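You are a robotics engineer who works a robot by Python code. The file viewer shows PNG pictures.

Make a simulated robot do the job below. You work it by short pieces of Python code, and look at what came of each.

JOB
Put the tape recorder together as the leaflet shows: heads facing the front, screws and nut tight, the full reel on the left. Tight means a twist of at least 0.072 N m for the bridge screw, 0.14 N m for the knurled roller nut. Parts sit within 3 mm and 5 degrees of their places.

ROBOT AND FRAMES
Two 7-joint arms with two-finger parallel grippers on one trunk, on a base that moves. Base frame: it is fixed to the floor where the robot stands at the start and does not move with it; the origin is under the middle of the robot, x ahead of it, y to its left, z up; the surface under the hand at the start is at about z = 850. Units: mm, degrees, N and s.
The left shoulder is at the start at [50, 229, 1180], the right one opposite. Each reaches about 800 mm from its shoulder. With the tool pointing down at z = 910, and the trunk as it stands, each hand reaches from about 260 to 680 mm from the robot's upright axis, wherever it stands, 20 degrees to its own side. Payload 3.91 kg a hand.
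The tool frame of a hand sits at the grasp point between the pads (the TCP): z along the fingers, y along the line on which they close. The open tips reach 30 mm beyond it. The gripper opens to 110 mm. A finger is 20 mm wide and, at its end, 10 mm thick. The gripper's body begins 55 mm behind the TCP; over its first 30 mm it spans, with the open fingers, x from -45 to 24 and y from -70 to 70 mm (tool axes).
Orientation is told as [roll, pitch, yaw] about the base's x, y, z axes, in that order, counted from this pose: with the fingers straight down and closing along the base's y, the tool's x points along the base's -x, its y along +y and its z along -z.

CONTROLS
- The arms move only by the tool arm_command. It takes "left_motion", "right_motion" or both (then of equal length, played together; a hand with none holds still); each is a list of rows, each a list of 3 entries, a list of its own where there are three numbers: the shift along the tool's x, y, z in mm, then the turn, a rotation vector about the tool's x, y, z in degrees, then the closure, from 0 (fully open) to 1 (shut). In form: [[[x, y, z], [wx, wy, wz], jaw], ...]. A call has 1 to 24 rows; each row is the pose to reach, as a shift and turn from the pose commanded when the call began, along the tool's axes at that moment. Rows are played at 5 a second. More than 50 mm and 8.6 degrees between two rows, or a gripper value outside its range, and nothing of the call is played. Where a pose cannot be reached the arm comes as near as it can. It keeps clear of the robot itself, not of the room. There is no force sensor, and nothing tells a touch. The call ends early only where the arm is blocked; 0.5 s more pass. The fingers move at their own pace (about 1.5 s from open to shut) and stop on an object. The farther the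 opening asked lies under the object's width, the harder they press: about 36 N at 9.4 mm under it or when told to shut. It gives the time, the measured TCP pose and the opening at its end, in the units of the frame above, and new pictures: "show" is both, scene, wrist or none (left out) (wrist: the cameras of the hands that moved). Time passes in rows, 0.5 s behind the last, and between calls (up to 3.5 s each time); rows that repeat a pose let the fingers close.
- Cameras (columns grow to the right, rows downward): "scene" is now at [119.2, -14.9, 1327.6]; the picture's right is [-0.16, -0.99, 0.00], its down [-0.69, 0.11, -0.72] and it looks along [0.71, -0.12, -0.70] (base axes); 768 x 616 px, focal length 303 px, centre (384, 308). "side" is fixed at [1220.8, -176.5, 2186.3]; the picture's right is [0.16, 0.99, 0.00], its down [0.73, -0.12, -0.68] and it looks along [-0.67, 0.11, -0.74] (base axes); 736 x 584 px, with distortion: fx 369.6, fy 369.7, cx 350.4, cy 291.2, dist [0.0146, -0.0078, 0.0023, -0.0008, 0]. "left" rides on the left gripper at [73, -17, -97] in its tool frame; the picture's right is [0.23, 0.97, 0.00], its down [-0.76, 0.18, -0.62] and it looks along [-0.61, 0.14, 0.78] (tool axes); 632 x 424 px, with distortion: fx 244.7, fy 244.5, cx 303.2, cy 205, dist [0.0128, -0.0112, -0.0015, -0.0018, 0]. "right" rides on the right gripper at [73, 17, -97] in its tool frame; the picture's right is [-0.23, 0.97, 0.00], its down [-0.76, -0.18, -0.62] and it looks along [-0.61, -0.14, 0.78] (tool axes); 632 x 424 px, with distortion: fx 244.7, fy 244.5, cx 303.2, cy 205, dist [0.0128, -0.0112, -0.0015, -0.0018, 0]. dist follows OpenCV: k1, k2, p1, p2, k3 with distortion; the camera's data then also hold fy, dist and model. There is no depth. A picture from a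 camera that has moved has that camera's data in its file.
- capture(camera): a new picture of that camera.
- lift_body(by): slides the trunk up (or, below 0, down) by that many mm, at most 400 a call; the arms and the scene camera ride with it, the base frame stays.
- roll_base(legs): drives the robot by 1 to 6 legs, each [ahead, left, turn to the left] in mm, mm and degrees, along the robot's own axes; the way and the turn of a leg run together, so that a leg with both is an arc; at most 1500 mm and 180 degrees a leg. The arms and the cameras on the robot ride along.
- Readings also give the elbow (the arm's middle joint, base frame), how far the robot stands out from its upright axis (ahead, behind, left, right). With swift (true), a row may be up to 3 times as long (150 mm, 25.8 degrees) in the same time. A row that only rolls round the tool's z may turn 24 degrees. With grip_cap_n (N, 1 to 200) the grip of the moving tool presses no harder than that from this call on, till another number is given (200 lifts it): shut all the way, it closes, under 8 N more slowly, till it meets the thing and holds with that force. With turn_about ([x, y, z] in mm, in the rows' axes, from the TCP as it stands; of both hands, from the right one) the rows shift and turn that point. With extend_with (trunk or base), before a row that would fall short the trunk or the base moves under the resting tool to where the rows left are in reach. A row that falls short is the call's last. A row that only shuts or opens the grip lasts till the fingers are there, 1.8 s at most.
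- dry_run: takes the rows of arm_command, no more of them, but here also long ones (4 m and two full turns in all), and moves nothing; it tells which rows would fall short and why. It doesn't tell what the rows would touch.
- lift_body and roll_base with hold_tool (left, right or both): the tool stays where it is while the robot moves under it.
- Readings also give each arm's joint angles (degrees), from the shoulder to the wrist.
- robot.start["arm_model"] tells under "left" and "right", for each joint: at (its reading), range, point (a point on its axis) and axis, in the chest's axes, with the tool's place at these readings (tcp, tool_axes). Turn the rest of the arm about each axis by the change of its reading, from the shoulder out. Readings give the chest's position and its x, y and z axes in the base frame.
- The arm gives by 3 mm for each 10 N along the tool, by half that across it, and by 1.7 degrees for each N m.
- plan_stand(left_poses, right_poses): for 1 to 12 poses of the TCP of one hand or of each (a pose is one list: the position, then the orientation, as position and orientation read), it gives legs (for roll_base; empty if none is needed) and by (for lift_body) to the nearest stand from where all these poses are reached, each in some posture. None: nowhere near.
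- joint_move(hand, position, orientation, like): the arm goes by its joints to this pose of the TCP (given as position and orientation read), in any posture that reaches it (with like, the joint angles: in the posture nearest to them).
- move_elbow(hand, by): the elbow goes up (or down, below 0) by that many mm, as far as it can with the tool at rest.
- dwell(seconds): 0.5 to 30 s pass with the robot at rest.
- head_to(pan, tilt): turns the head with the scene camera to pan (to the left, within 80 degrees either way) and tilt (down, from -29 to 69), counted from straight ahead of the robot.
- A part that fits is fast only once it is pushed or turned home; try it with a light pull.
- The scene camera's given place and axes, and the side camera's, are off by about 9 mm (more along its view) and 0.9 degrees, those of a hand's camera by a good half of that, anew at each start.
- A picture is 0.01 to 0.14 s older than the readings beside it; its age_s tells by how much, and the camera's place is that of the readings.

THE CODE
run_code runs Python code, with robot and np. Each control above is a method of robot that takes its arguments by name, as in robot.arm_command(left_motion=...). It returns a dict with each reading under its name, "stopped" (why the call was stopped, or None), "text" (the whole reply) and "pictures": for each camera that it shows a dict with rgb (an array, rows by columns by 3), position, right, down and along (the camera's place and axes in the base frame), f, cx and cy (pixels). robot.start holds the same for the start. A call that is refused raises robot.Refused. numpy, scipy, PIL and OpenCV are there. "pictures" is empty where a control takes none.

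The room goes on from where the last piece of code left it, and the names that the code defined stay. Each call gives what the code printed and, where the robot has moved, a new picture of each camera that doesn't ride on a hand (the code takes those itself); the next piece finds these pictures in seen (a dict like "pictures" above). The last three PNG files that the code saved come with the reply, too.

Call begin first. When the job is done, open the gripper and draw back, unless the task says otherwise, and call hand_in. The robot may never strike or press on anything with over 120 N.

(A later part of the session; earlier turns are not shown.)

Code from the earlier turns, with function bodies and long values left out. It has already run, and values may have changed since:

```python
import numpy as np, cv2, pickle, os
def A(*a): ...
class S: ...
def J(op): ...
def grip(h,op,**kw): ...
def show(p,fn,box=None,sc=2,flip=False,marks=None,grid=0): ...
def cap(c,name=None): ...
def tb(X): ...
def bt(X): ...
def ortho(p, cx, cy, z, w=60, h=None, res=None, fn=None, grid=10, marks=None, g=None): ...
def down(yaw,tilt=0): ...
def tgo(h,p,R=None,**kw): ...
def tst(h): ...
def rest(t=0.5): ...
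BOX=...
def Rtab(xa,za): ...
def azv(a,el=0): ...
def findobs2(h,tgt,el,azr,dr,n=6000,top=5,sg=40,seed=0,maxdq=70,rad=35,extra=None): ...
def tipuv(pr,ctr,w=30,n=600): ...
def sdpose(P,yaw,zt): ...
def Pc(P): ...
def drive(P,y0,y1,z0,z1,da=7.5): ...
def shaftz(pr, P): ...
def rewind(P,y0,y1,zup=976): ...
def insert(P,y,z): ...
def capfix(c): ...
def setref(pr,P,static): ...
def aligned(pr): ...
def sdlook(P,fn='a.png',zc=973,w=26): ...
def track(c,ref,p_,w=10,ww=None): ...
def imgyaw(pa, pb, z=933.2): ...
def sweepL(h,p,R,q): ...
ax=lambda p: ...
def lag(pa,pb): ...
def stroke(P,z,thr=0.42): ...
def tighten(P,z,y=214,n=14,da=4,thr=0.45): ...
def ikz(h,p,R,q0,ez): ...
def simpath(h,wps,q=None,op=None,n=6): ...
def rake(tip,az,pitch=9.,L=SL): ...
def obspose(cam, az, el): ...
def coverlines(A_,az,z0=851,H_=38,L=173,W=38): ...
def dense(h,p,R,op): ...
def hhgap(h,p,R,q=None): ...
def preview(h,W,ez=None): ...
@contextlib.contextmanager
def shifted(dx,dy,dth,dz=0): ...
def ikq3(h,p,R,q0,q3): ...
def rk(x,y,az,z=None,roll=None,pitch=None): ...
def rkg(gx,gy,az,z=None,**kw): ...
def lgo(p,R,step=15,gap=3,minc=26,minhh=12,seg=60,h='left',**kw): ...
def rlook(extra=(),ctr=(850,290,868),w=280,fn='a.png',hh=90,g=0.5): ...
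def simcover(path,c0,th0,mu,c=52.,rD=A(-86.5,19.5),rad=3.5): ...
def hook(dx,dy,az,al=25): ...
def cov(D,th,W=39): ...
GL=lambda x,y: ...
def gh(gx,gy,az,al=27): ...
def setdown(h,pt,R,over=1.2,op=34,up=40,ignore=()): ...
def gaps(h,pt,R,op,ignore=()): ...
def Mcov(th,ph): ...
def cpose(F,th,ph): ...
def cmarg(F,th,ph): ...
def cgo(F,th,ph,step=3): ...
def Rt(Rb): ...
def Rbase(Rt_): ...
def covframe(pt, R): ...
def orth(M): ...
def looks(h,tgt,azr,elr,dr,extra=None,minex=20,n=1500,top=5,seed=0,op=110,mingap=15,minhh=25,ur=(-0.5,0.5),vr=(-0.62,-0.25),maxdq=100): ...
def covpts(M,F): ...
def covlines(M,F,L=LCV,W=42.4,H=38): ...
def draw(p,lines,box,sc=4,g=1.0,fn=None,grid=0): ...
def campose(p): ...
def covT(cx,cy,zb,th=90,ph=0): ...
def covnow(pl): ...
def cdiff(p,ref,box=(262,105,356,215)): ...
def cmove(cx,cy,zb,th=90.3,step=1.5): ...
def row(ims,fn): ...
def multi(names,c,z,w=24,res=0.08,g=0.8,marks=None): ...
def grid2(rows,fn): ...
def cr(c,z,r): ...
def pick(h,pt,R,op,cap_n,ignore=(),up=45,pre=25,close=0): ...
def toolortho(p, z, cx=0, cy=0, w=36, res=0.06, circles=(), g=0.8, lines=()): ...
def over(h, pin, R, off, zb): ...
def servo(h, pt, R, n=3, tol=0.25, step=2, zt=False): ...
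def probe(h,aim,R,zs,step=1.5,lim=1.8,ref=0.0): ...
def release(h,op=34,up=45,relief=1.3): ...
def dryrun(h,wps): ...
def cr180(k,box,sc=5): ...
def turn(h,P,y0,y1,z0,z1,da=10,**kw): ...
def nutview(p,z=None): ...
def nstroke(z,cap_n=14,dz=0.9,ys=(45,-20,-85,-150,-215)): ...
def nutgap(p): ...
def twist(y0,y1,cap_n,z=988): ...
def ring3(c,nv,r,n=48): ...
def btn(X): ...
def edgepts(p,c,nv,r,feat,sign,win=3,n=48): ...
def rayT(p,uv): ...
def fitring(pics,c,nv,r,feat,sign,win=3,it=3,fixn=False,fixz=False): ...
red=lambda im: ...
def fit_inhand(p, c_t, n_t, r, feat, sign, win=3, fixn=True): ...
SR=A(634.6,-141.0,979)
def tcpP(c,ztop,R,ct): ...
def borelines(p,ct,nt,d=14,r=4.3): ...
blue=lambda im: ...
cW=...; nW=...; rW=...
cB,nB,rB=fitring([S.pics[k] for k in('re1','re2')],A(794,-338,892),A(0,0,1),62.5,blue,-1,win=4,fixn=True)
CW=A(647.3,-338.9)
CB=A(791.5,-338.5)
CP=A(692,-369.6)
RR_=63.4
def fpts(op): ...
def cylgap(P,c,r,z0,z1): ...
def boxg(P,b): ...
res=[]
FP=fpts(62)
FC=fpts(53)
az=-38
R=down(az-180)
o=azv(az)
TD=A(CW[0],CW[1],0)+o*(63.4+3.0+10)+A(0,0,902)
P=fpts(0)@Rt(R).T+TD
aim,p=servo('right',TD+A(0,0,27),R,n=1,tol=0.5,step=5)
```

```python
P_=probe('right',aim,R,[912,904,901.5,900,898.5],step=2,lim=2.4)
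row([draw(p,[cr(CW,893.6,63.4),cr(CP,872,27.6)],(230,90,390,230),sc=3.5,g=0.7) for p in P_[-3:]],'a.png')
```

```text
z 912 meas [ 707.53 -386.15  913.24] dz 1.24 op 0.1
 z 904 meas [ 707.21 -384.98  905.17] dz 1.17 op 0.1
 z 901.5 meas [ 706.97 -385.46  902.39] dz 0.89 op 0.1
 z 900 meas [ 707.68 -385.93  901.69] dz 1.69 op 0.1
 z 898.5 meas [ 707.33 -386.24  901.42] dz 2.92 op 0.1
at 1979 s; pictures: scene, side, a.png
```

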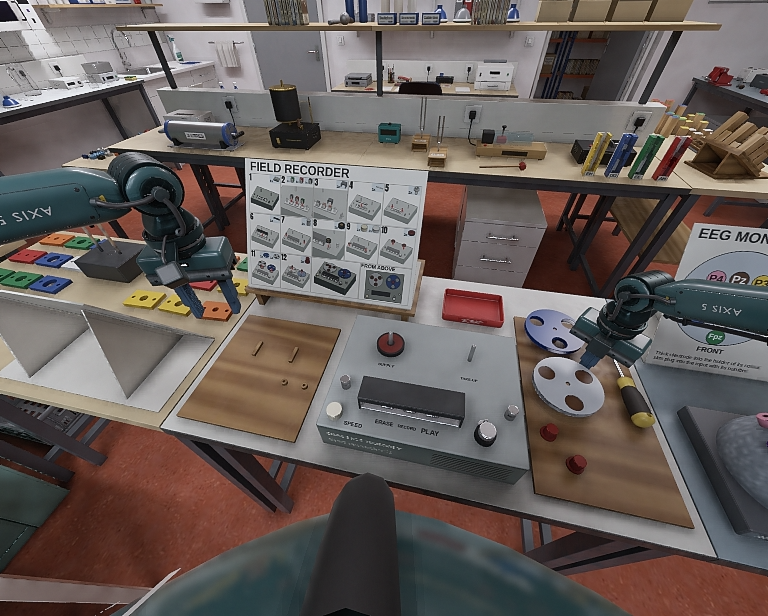

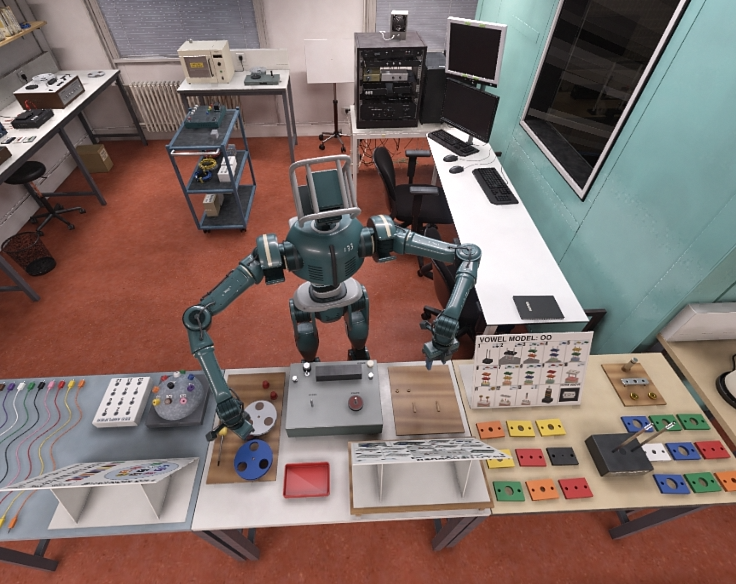

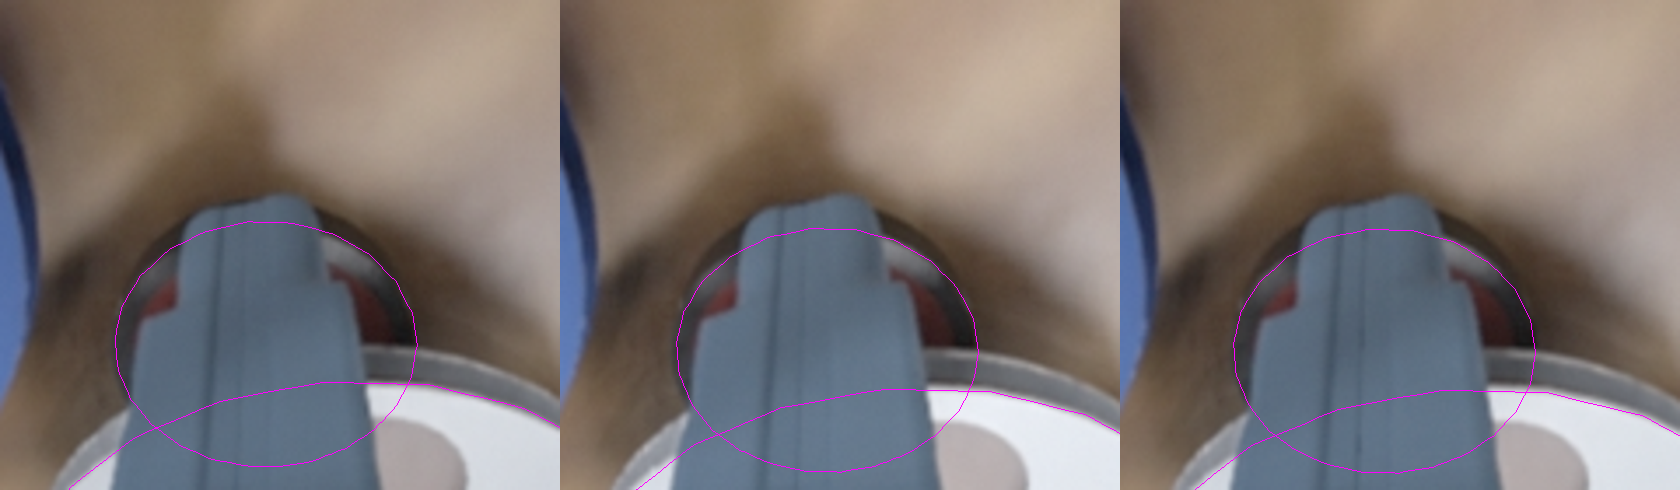

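```python
a0=A(aim[0],aim[1],899)
tgo('right',a0+azv(-52)*16,R,step=2,quiet=True,gap=None);rest();p=cap('right');print(tb(p['tp']))
d=tb(p['tp'])[:2]-tb(P_[-1]['tp'])[:2]
draw(p,[cr(CW,893.6,63.4),cr(CP+d,872,27.6)],(200,70,420,240),sc=5,g=0.7,fn='a.png')
```

```text
[ 717.07 -398.73  901.52]
at 1981 s; pictures: scene, side, a.png
```

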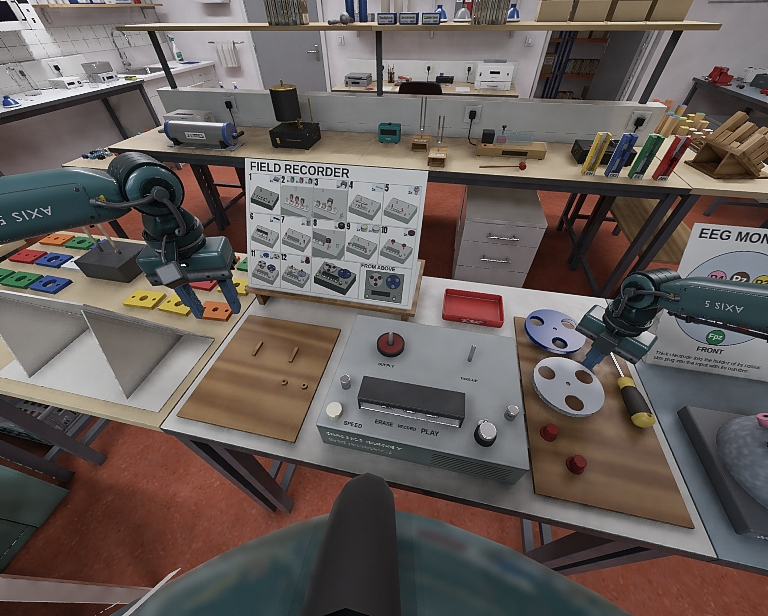

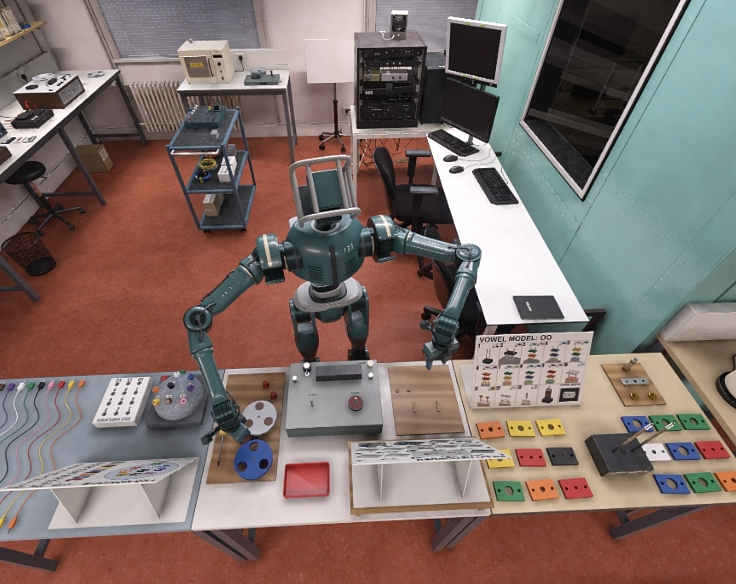

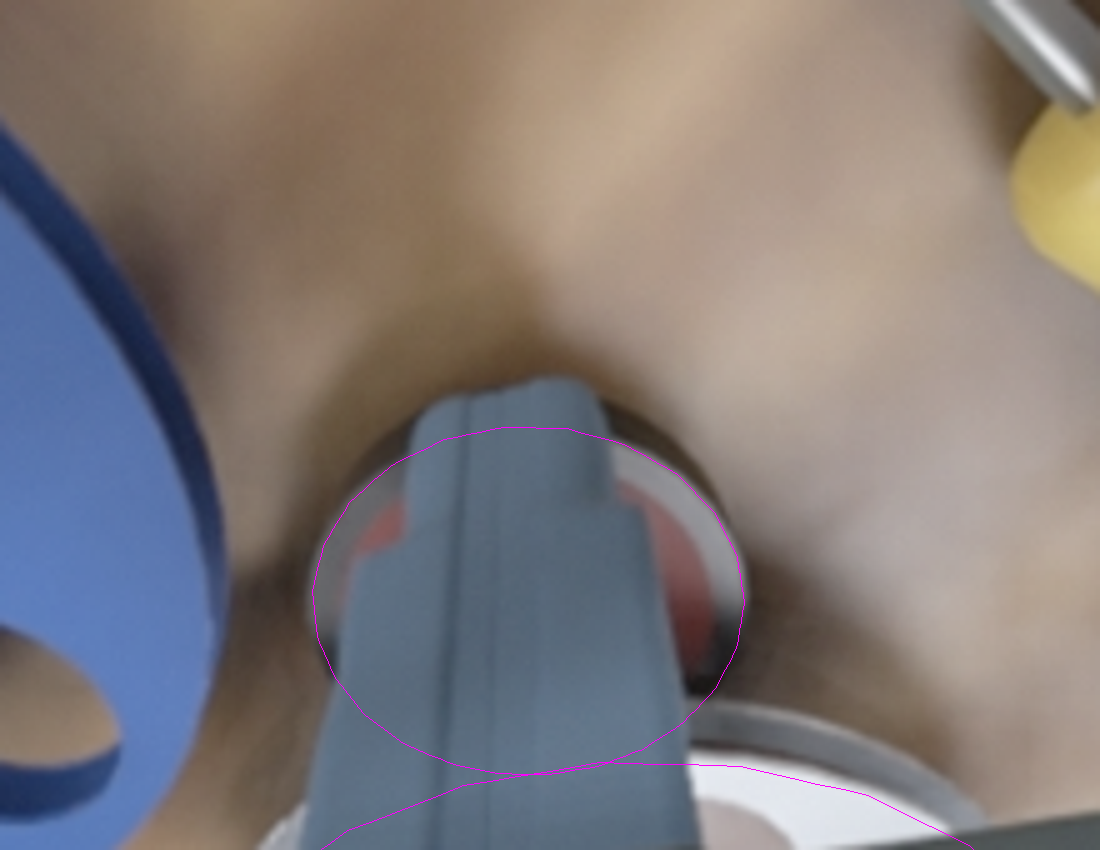

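```python
a1=a0+azv(-52)*16
tgo('right',a1+A(9,-18,0),R,step=2.5,quiet=True,gap=None)
tgo('right',a1+A(11,-34,0),R,step=2.5,quiet=True,gap=None);rest();p=cap('right');print(tb(p['tp']))
tgo('right',a1+A(11,-34,10),R,step=3,quiet=True,gap=None)
tgo('right',a1+A(11,-34,50),R,step=8,quiet=True,gap=None)
R=down(-90);lgo(bt(A(712,-416,955)),R,step=15,h='right',jaw=J(68));rest();p=cap('right','p2a')
cP,_,_=fitring([p],A(712.7,-416,871.5),A(0,0,1),23.9,red,-1,fixn=True,fixz=True)
ortho(p,712,-416,875,w=140,res=0.16,fn='a.png',g=0.7,marks=[cr(cP,875,27.6)])
```

```text
[ 729.28 -432.11  901.78]
c [ 713.09 -416.11  871.5 ] n [0. 0. 1.] tilt 0.0 r 24.17 rms 0.06
at 1996 s; pictures: scene, side, a.png
```

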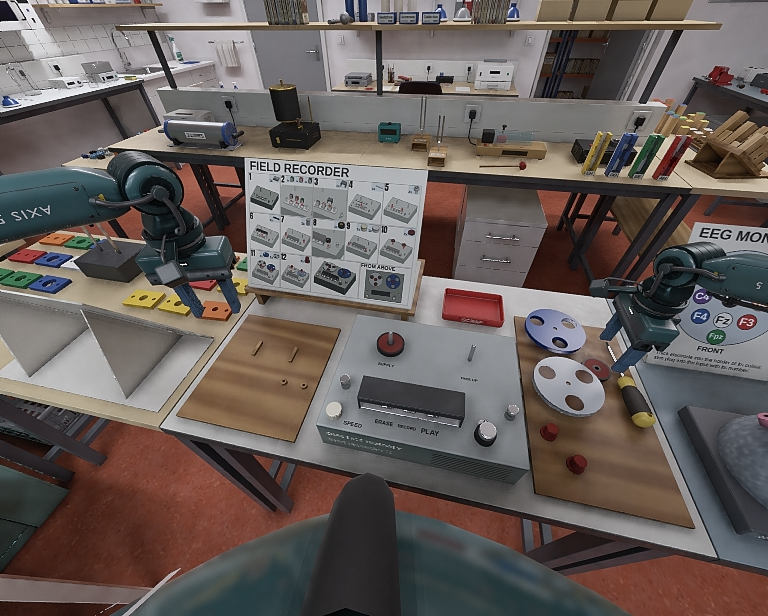

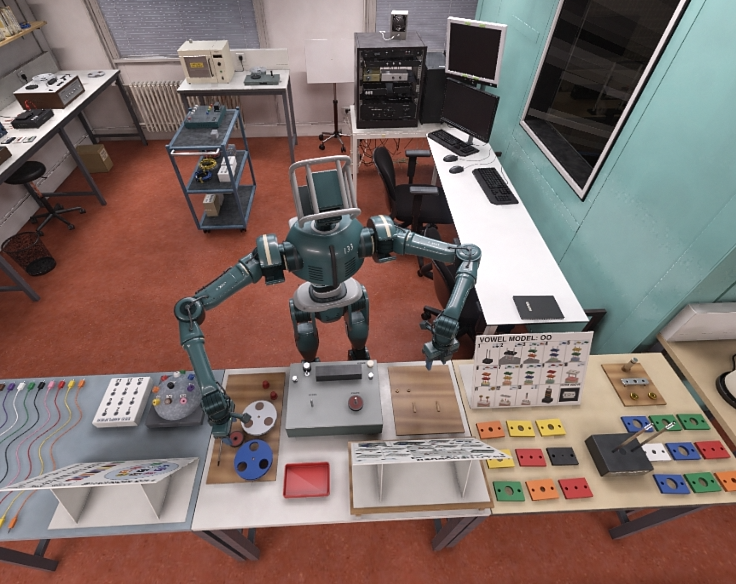

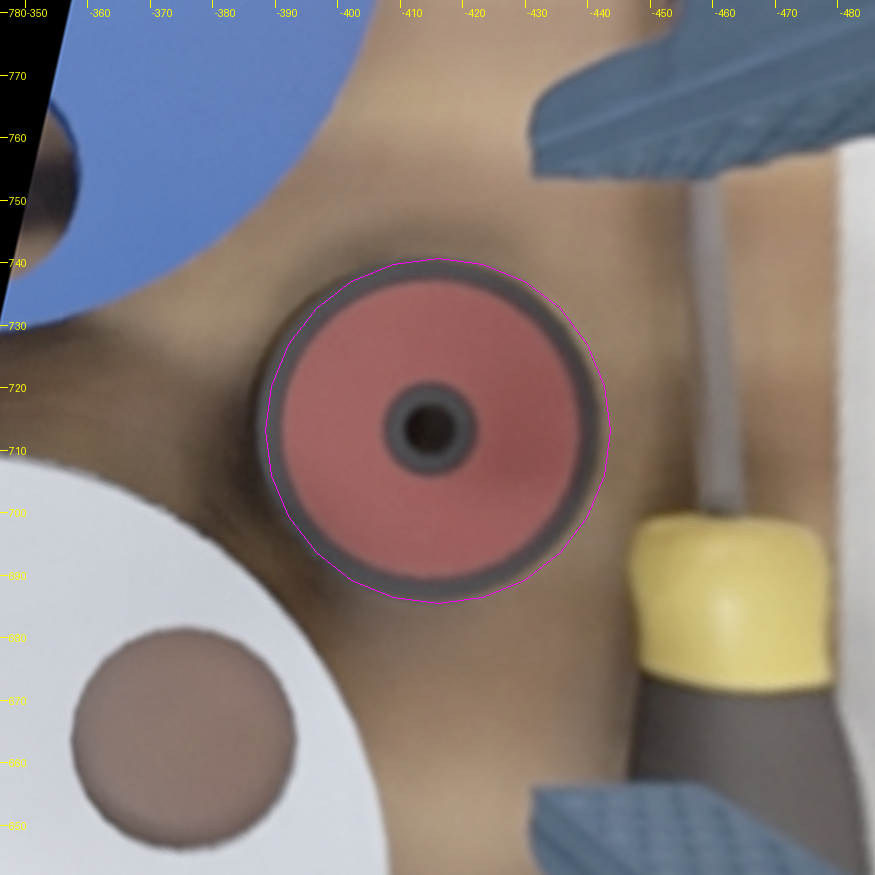

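```python
R=down(-88);TP=A(713.1,-416.6,891.5)
P=fpts(66)@Rt(R).T+TP;print(cylgap(P,CW,RR_,881.5,894),cylgap(P,CB,RR_,881.5,894),boxg(P,(590,702,-484,-444,892)))
PP2=pick('right',TP,R,66,12,ignore=('wreel','breel','sdriver'),up=60,pre=36)
nV=A(0,0,-1);zt_=tb(PP2[1]['tp'])[2]-871.5
ctP,_=fit_inhand(PP2[2],A(0.5,0.5,zt_),nV,24.1,red,-1);print(zt_)
row([toolortho(p,zt_,w=70,res=0.14,circles=[(0.5,0.5,24.1),(0.5,0.5,4.5)]) for p in PP2],'a.png')
```

```text
7.495921520016971 8.301262969052154 15.608767649630238
 fine err [-1.49 -0.31  0.67] [ 0.01 -0.14  0.09] 
 fine err [-0.83 -0.35  0.88] [ 0.02 -0.14  0.07] 
at [ 713.2 -416.6  891. ]
op 55.2 [ 713.4 -417.1  890.9]
op 55.2
tool c [ 1.26  0.64 18.79] n [ 0. -0. -1.] rms 0.05
19.387256109301802
at 2007 s; pictures: scene, side, a.png
```

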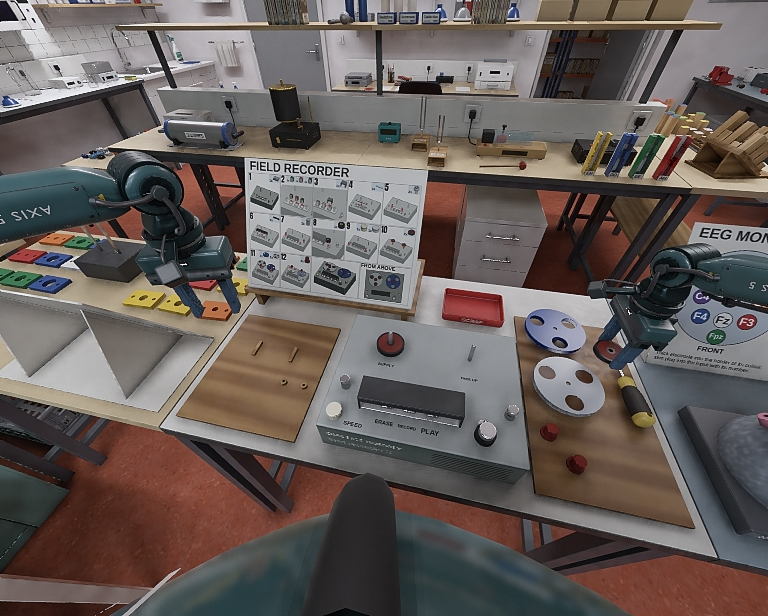

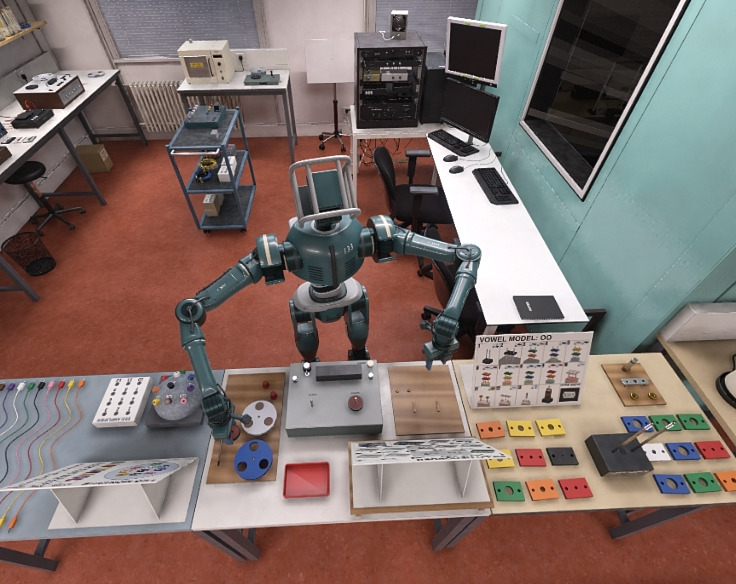

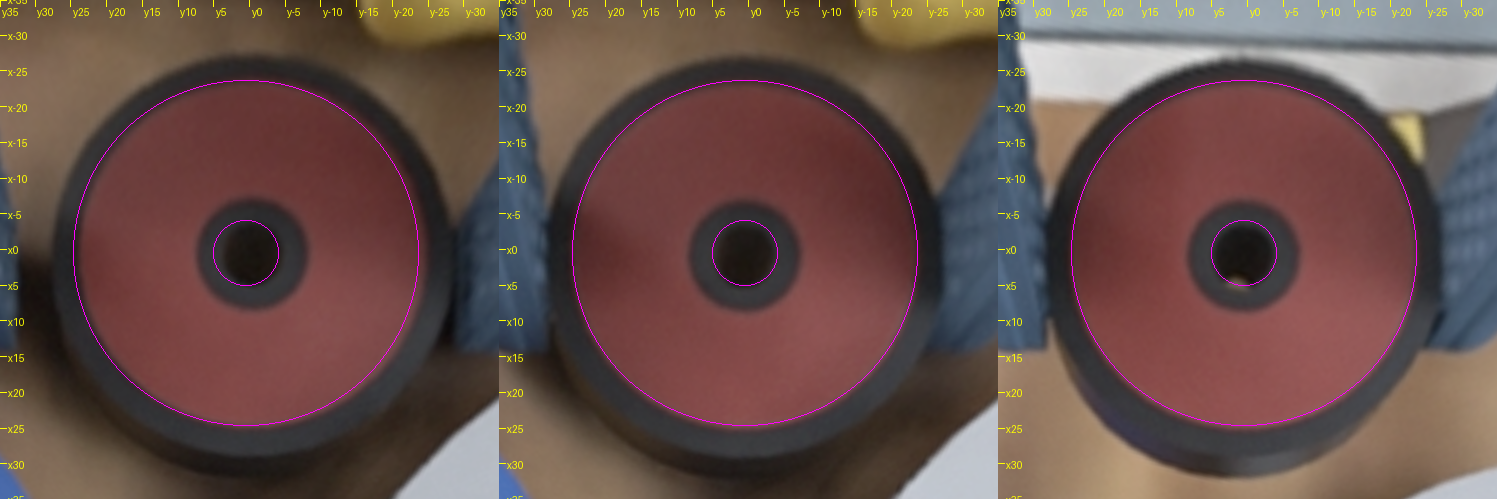

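```python
offP=(0.95,0.55,32.9);R=down(-90)
lgo(bt(A(700,-400,1035)),R,step=20,h='right')
pt=over('right',SR+A(0,-35,0),R,offP,990);lgo(bt(pt),R,step=20,h='right');rest()
p=cap('right','p2h');print(tb(p['tp']))
row([multi([p],SR,979,w=30,res=0.06,marks=[cr(SR,979,4),cr(SR,979,2.5)])[0],toolortho(p,19.4,w=70,res=0.14,circles=[(0.95,0.55,24.1)])],'b.png')
```

```text
[ 634.09 -176.31 1022.83]
at 2013 s; pictures: scene, side, b.png
```

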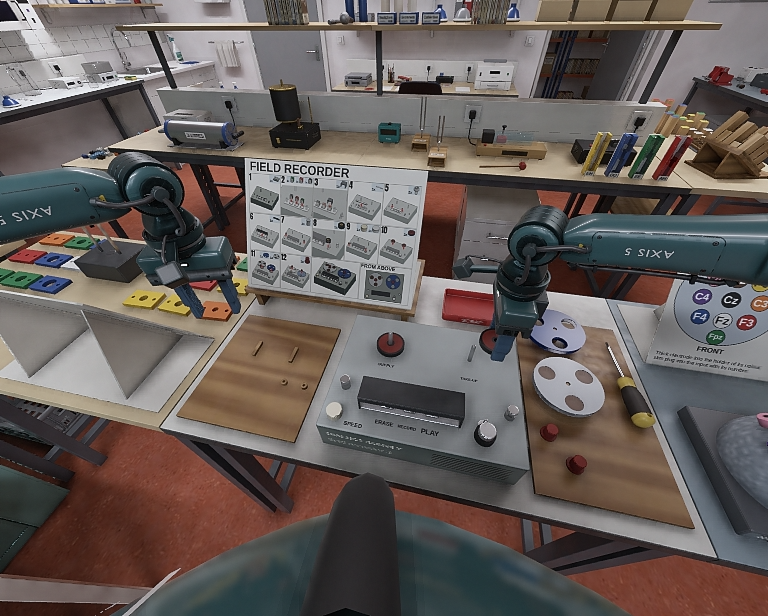

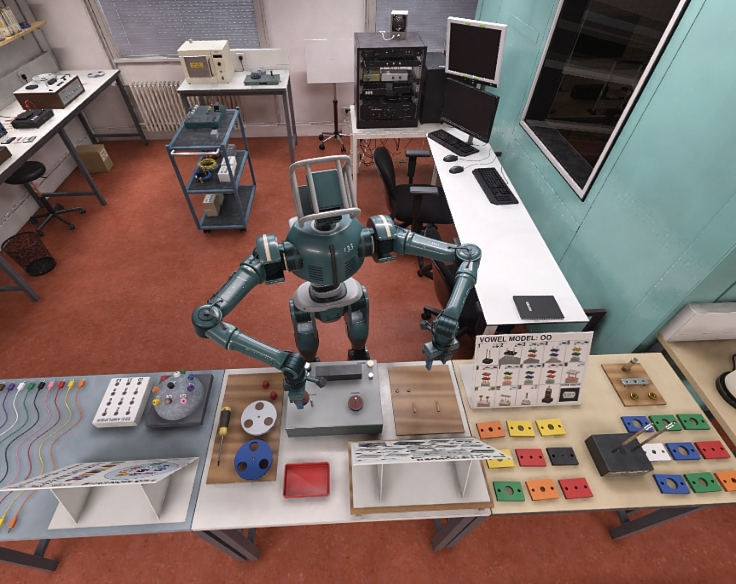

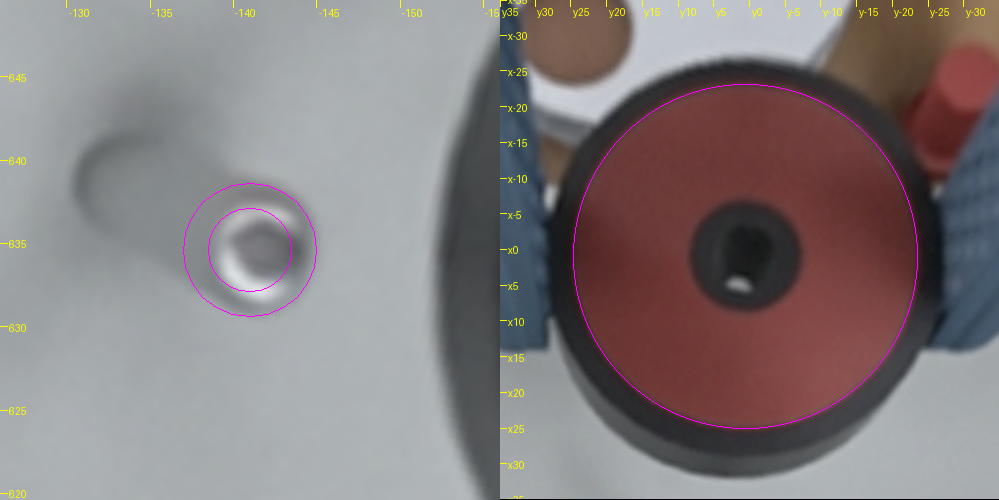

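```python
import inspect
tst('right'); tst('left')
print(offP)
```

```text
right table p [ 633.22 -175.95 1023.3 ] aim [ 634.05 -176.95 1022.9 ] yaw -89.9 rp [-0.3 -0.2] op 55.2 q [  92   45 -106  100  -91   76  -22] elb [ 510. -439. 1289.]
left table p [ 560.1   300.95 1083.2 ] aim [ 560.  300. 1080.] yaw 20.2 rp [ 0.3 -0.3] op 50.0 q [  98   52 -103   94  -86   83 -130] elb [ 289.  430. 1308.]
(0.95, 0.55, 32.9)
at 2013 s; pictures: none, as the robot has not moved
```

```python
R=down(-90)
tgt=over('right',(634.65,-141.8),R,offP,979+2.5);print(tgt)
tgo('right',tgt+A(0,0,8),R,step=8,gap=None)
aim,p=servo('right',tgt,R)
show(p) if False else None
from PIL import Image
Image.fromarray(p['rgb']).resize((1264,848),Image.LANCZOS).save('a.png')
```

```text
[ 634.1  -142.75 1014.4 ]
right p [ 613.  -220.7 1023. ] o [ -0.3  -0.2 -97.1] op 55.2 q [  91   39 -105   98  -91   76  -19] cmd-p [-1.6   0.14 -0.6 ]
servo [-0.66 -0.43  0.17] aim off [-1.34 -0.67  0.  ]
at 2019 s; pictures: scene, side, a.png
```

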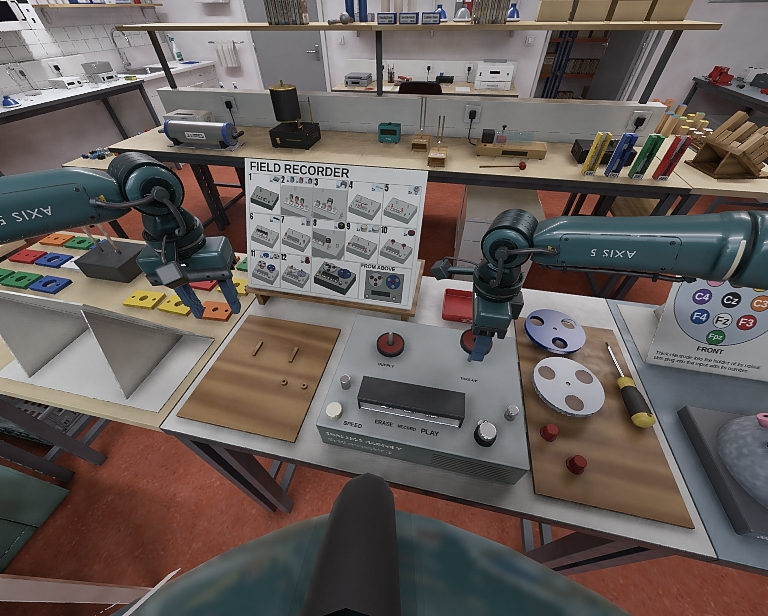

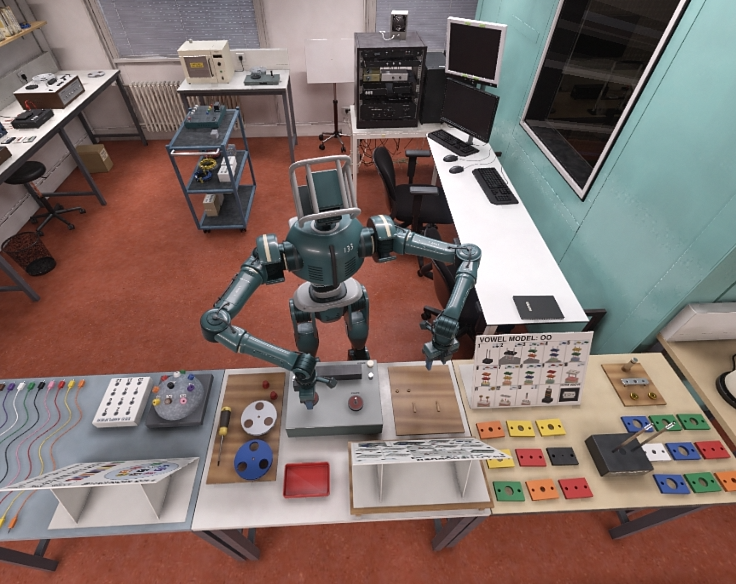

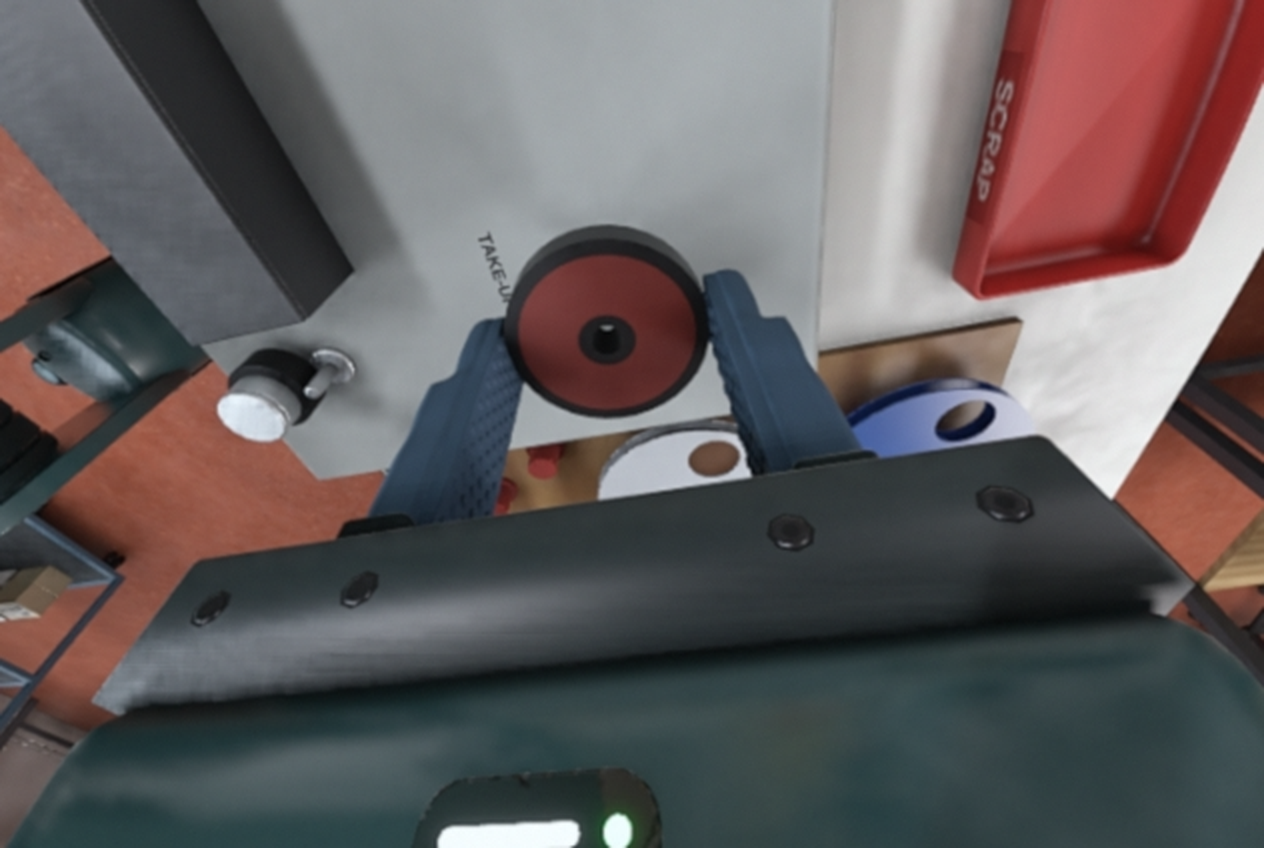

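```python
def servo2(h,pt,R,n=5,tol=0.3,aim0=None,gain=0.5):
    pt=np.array(pt,float);aim=pt.copy() if aim0 is None else np.array(aim0,float)
    for i in range(n+1):
        tgo(h,aim,R,step=2,quiet=True,gap=None);rest();p=cap(h);e=tb(p['tp'])-pt
        print('  e',np.round(e,2))
        if np.hypot(*e[:2])<tol or i==n: break
        aim[:2]-=e[:2]*gain
    return aim,p
aim,p=servo2('right',tgt,R,aim0=tgt+A(-0.6,-0.2,0))
```

```text
e [ 0.62  0.45 -0.19]
  e [ 0.66  0.33 -0.17]
  e [ 0.66  0.33 -0.17]
  e [-0.59 -0.76 -0.28]
  e [-0.56 -0.76 -0.28]
  e [-0.1  -0.02  0.52]
at 2025 s; pictures: scene, side
```

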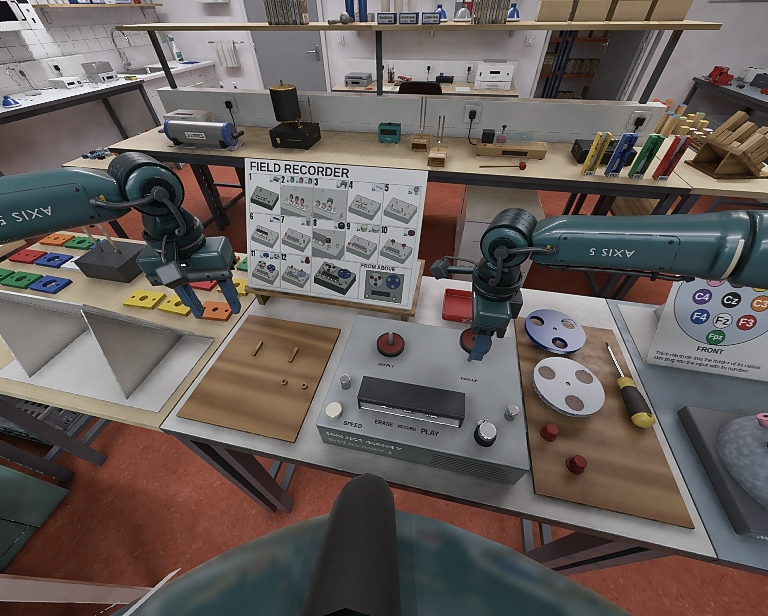

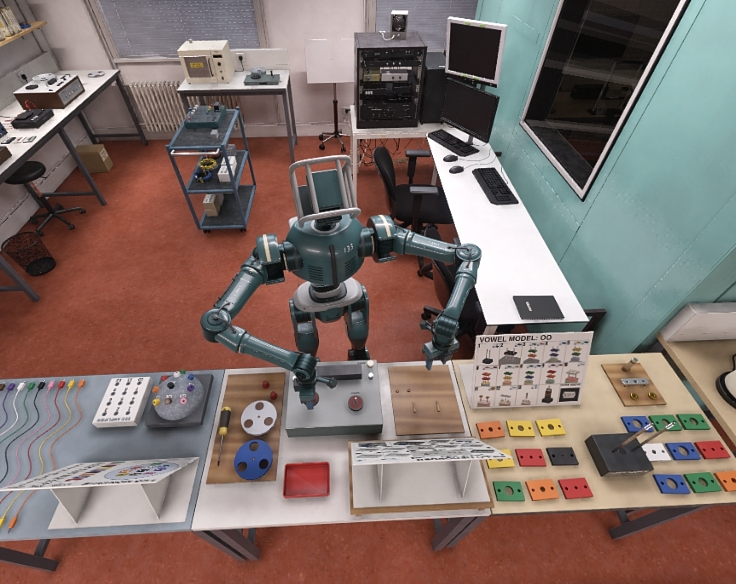

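```python
out=probe('right',aim,R,[1012.5,1011,1009.5,1008,1006,1003],lim=2.0)
Image.fromarray(out[-1]['rgb']).resize((1264,848),Image.LANCZOS).save('a.png')
```

```text
z 1012.5 meas [ 634.17 -142.37 1012.89] dz 0.39 op 55.2
 z 1011 meas [ 634.88 -142.79 1011.89] dz 0.89 op 55.2
 z 1009.5 meas [ 634.56 -142.16 1010.78] dz 1.28 op 55.2
 z 1008 meas [ 633.98 -142.83 1009.31] dz 1.31 op 55.2
 z 1006 meas [ 634.14 -142.58 1006.52] dz 0.52 op 55.2
 z 1003 meas [ 633.95 -142.5  1003.57] dz 0.57 op 55.2
at 2031 s; pictures: scene, side, a.png
```

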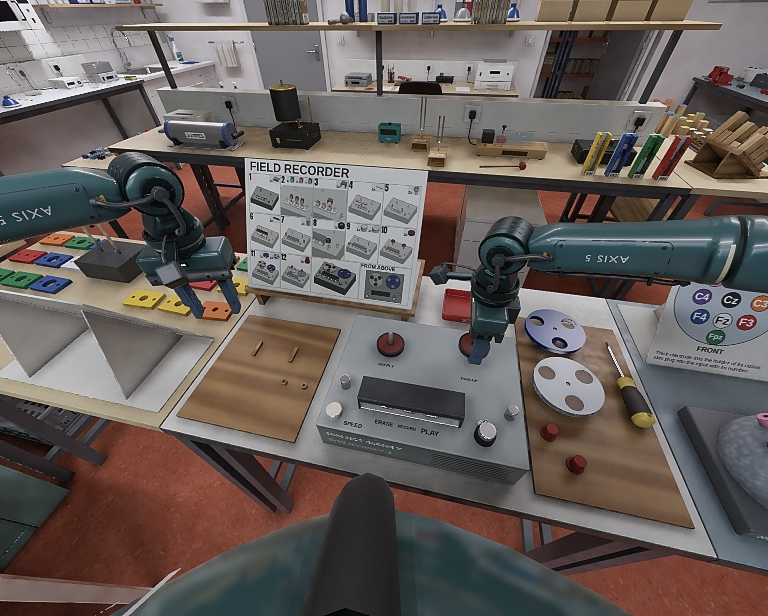

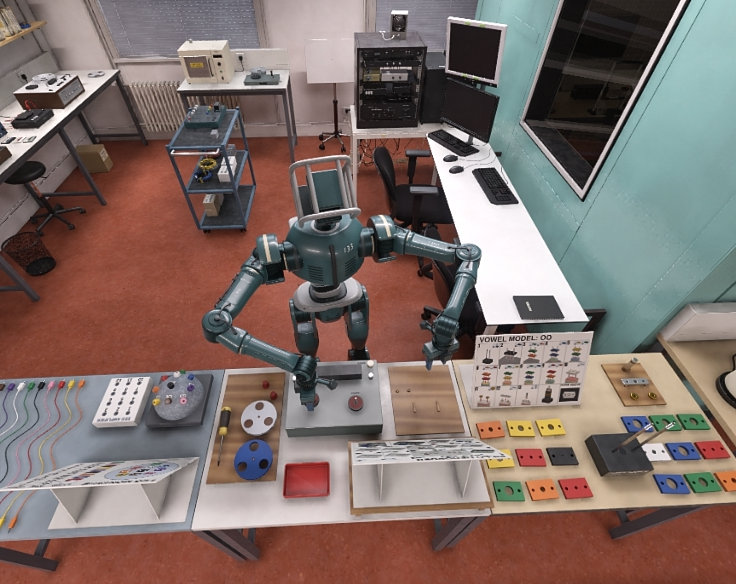

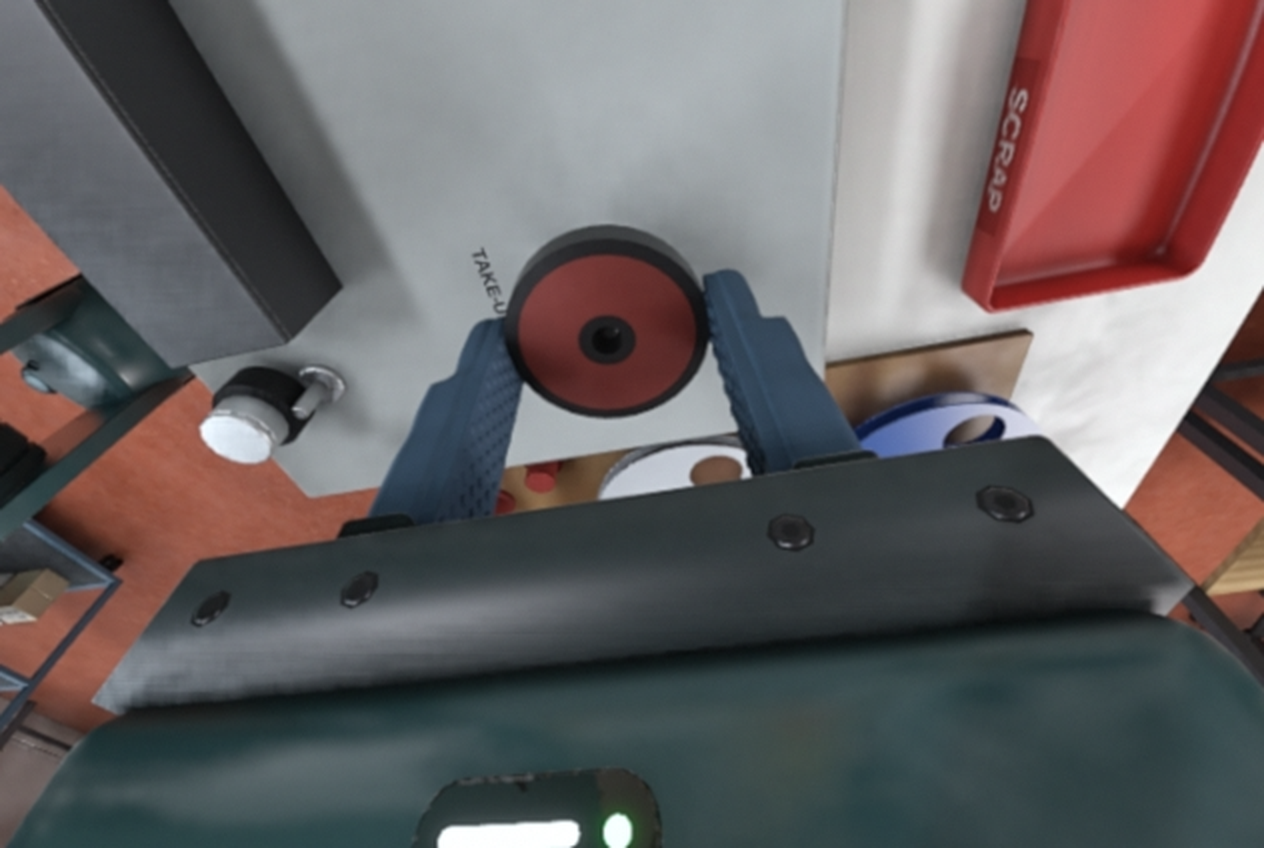

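```python
out=probe('right',aim,R,[998,991,984,977,971,968,966.5,965,963.5,962.5],step=3,lim=2.2)
Image.fromarray(out[-1]['rgb']).resize((1264,848),Image.LANCZOS).save('a.png')
```

```text
z 998 meas [ 633.46 -142.27  997.37] dz -0.63 op 55.2
 z 991 meas [ 634.64 -142.81  991.87] dz 0.87 op 55.2
 z 984 meas [ 634.35 -142.49  984.72] dz 0.72 op 55.2
 z 977 meas [ 633.95 -142.9   978.01] dz 1.01 op 55.2
 z 971 meas [ 634.42 -141.92  971.33] dz 0.33 op 55.2
 z 968 meas [ 634.42 -142.92  968.4 ] dz 0.4 op 55.2
 z 966.5 meas [ 634.7  -142.49  966.95] dz 0.45 op 55.2
 z 965 meas [ 634.87 -142.98  966.58] dz 1.58 op 55.2
 z 963.5 meas [ 634.19 -142.61  966.65] dz 3.15 op 55.2
at 2042 s; pictures: scene, side, a.png
```

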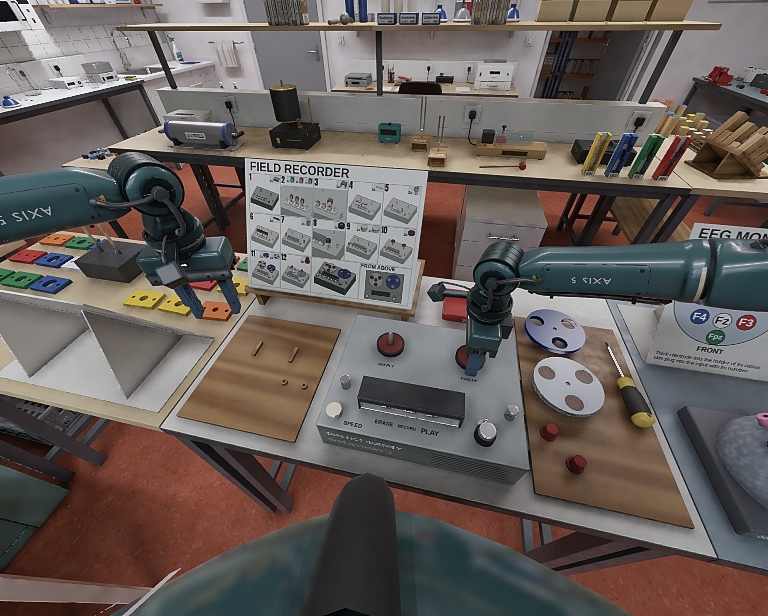

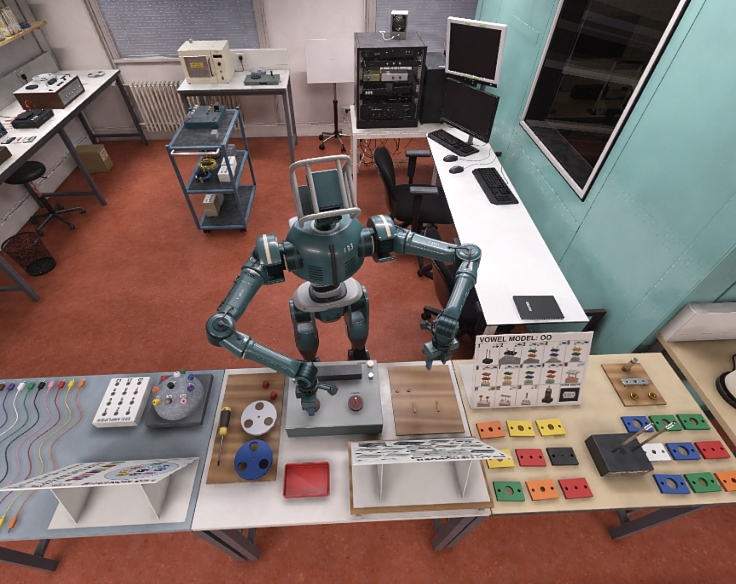

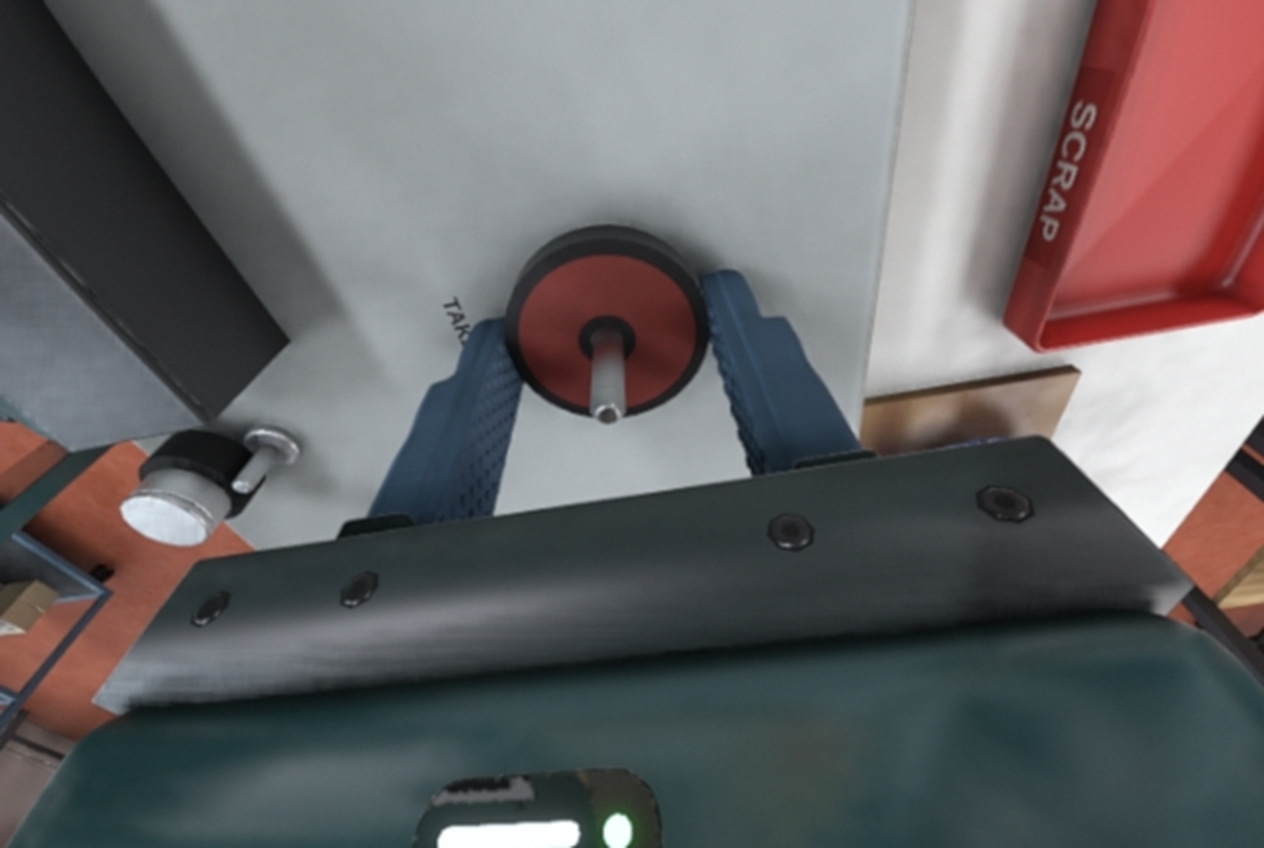

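```python
pa,pb=release('right',op=72,up=70,relief=2.5)
print({k:v for k,v in BOX.items()})
Image.fromarray(pb['rgb']).resize((1264,848),Image.LANCZOS).save('a.png')
```

```text
{'table': (400, 1000, -1500, 1500, 851), 'boardL': (440, 723, 157, 407, 858), 'boardR': (440, 855, -498, -262, 858), 'deck': (455, 710, -230, 106, 933.3), 'bridge': (494.5, 538, -128.5, 43.5, 972), 'spinL': (631, 640, 10, 19, 979), 'spinR': (631, 640, -146, -137, 979), 'pinGL': (524, 542, 68, 87, 957), 'pinGR': (524, 542, -217, -199, 957), 'capst': (498, 516, -173, -156, 955), 'speed': (465, 491, 67, 93, 951), 'tray': (765, 895, -205, -50, 875), 'wreel': (584, 712, -402, -274, 894), 'breel': (730, 858, -402, -274, 894), 'eegbase': (470, 720, -800, -540, 960), 'rests': (605, 660, 235, 345, 866), 'sdriver': (590, 800, -478, -440, 892), 'roller': (470, 502, -180.5, -148.5, 966.5), 'cap1': (541, 569, -324, -296, 886), 'cap2': (491, 519, -359, -331, 886), 'platL': (607, 663, -13, 43, 950)}
at 2046 s; pictures: scene, side, a.png
```

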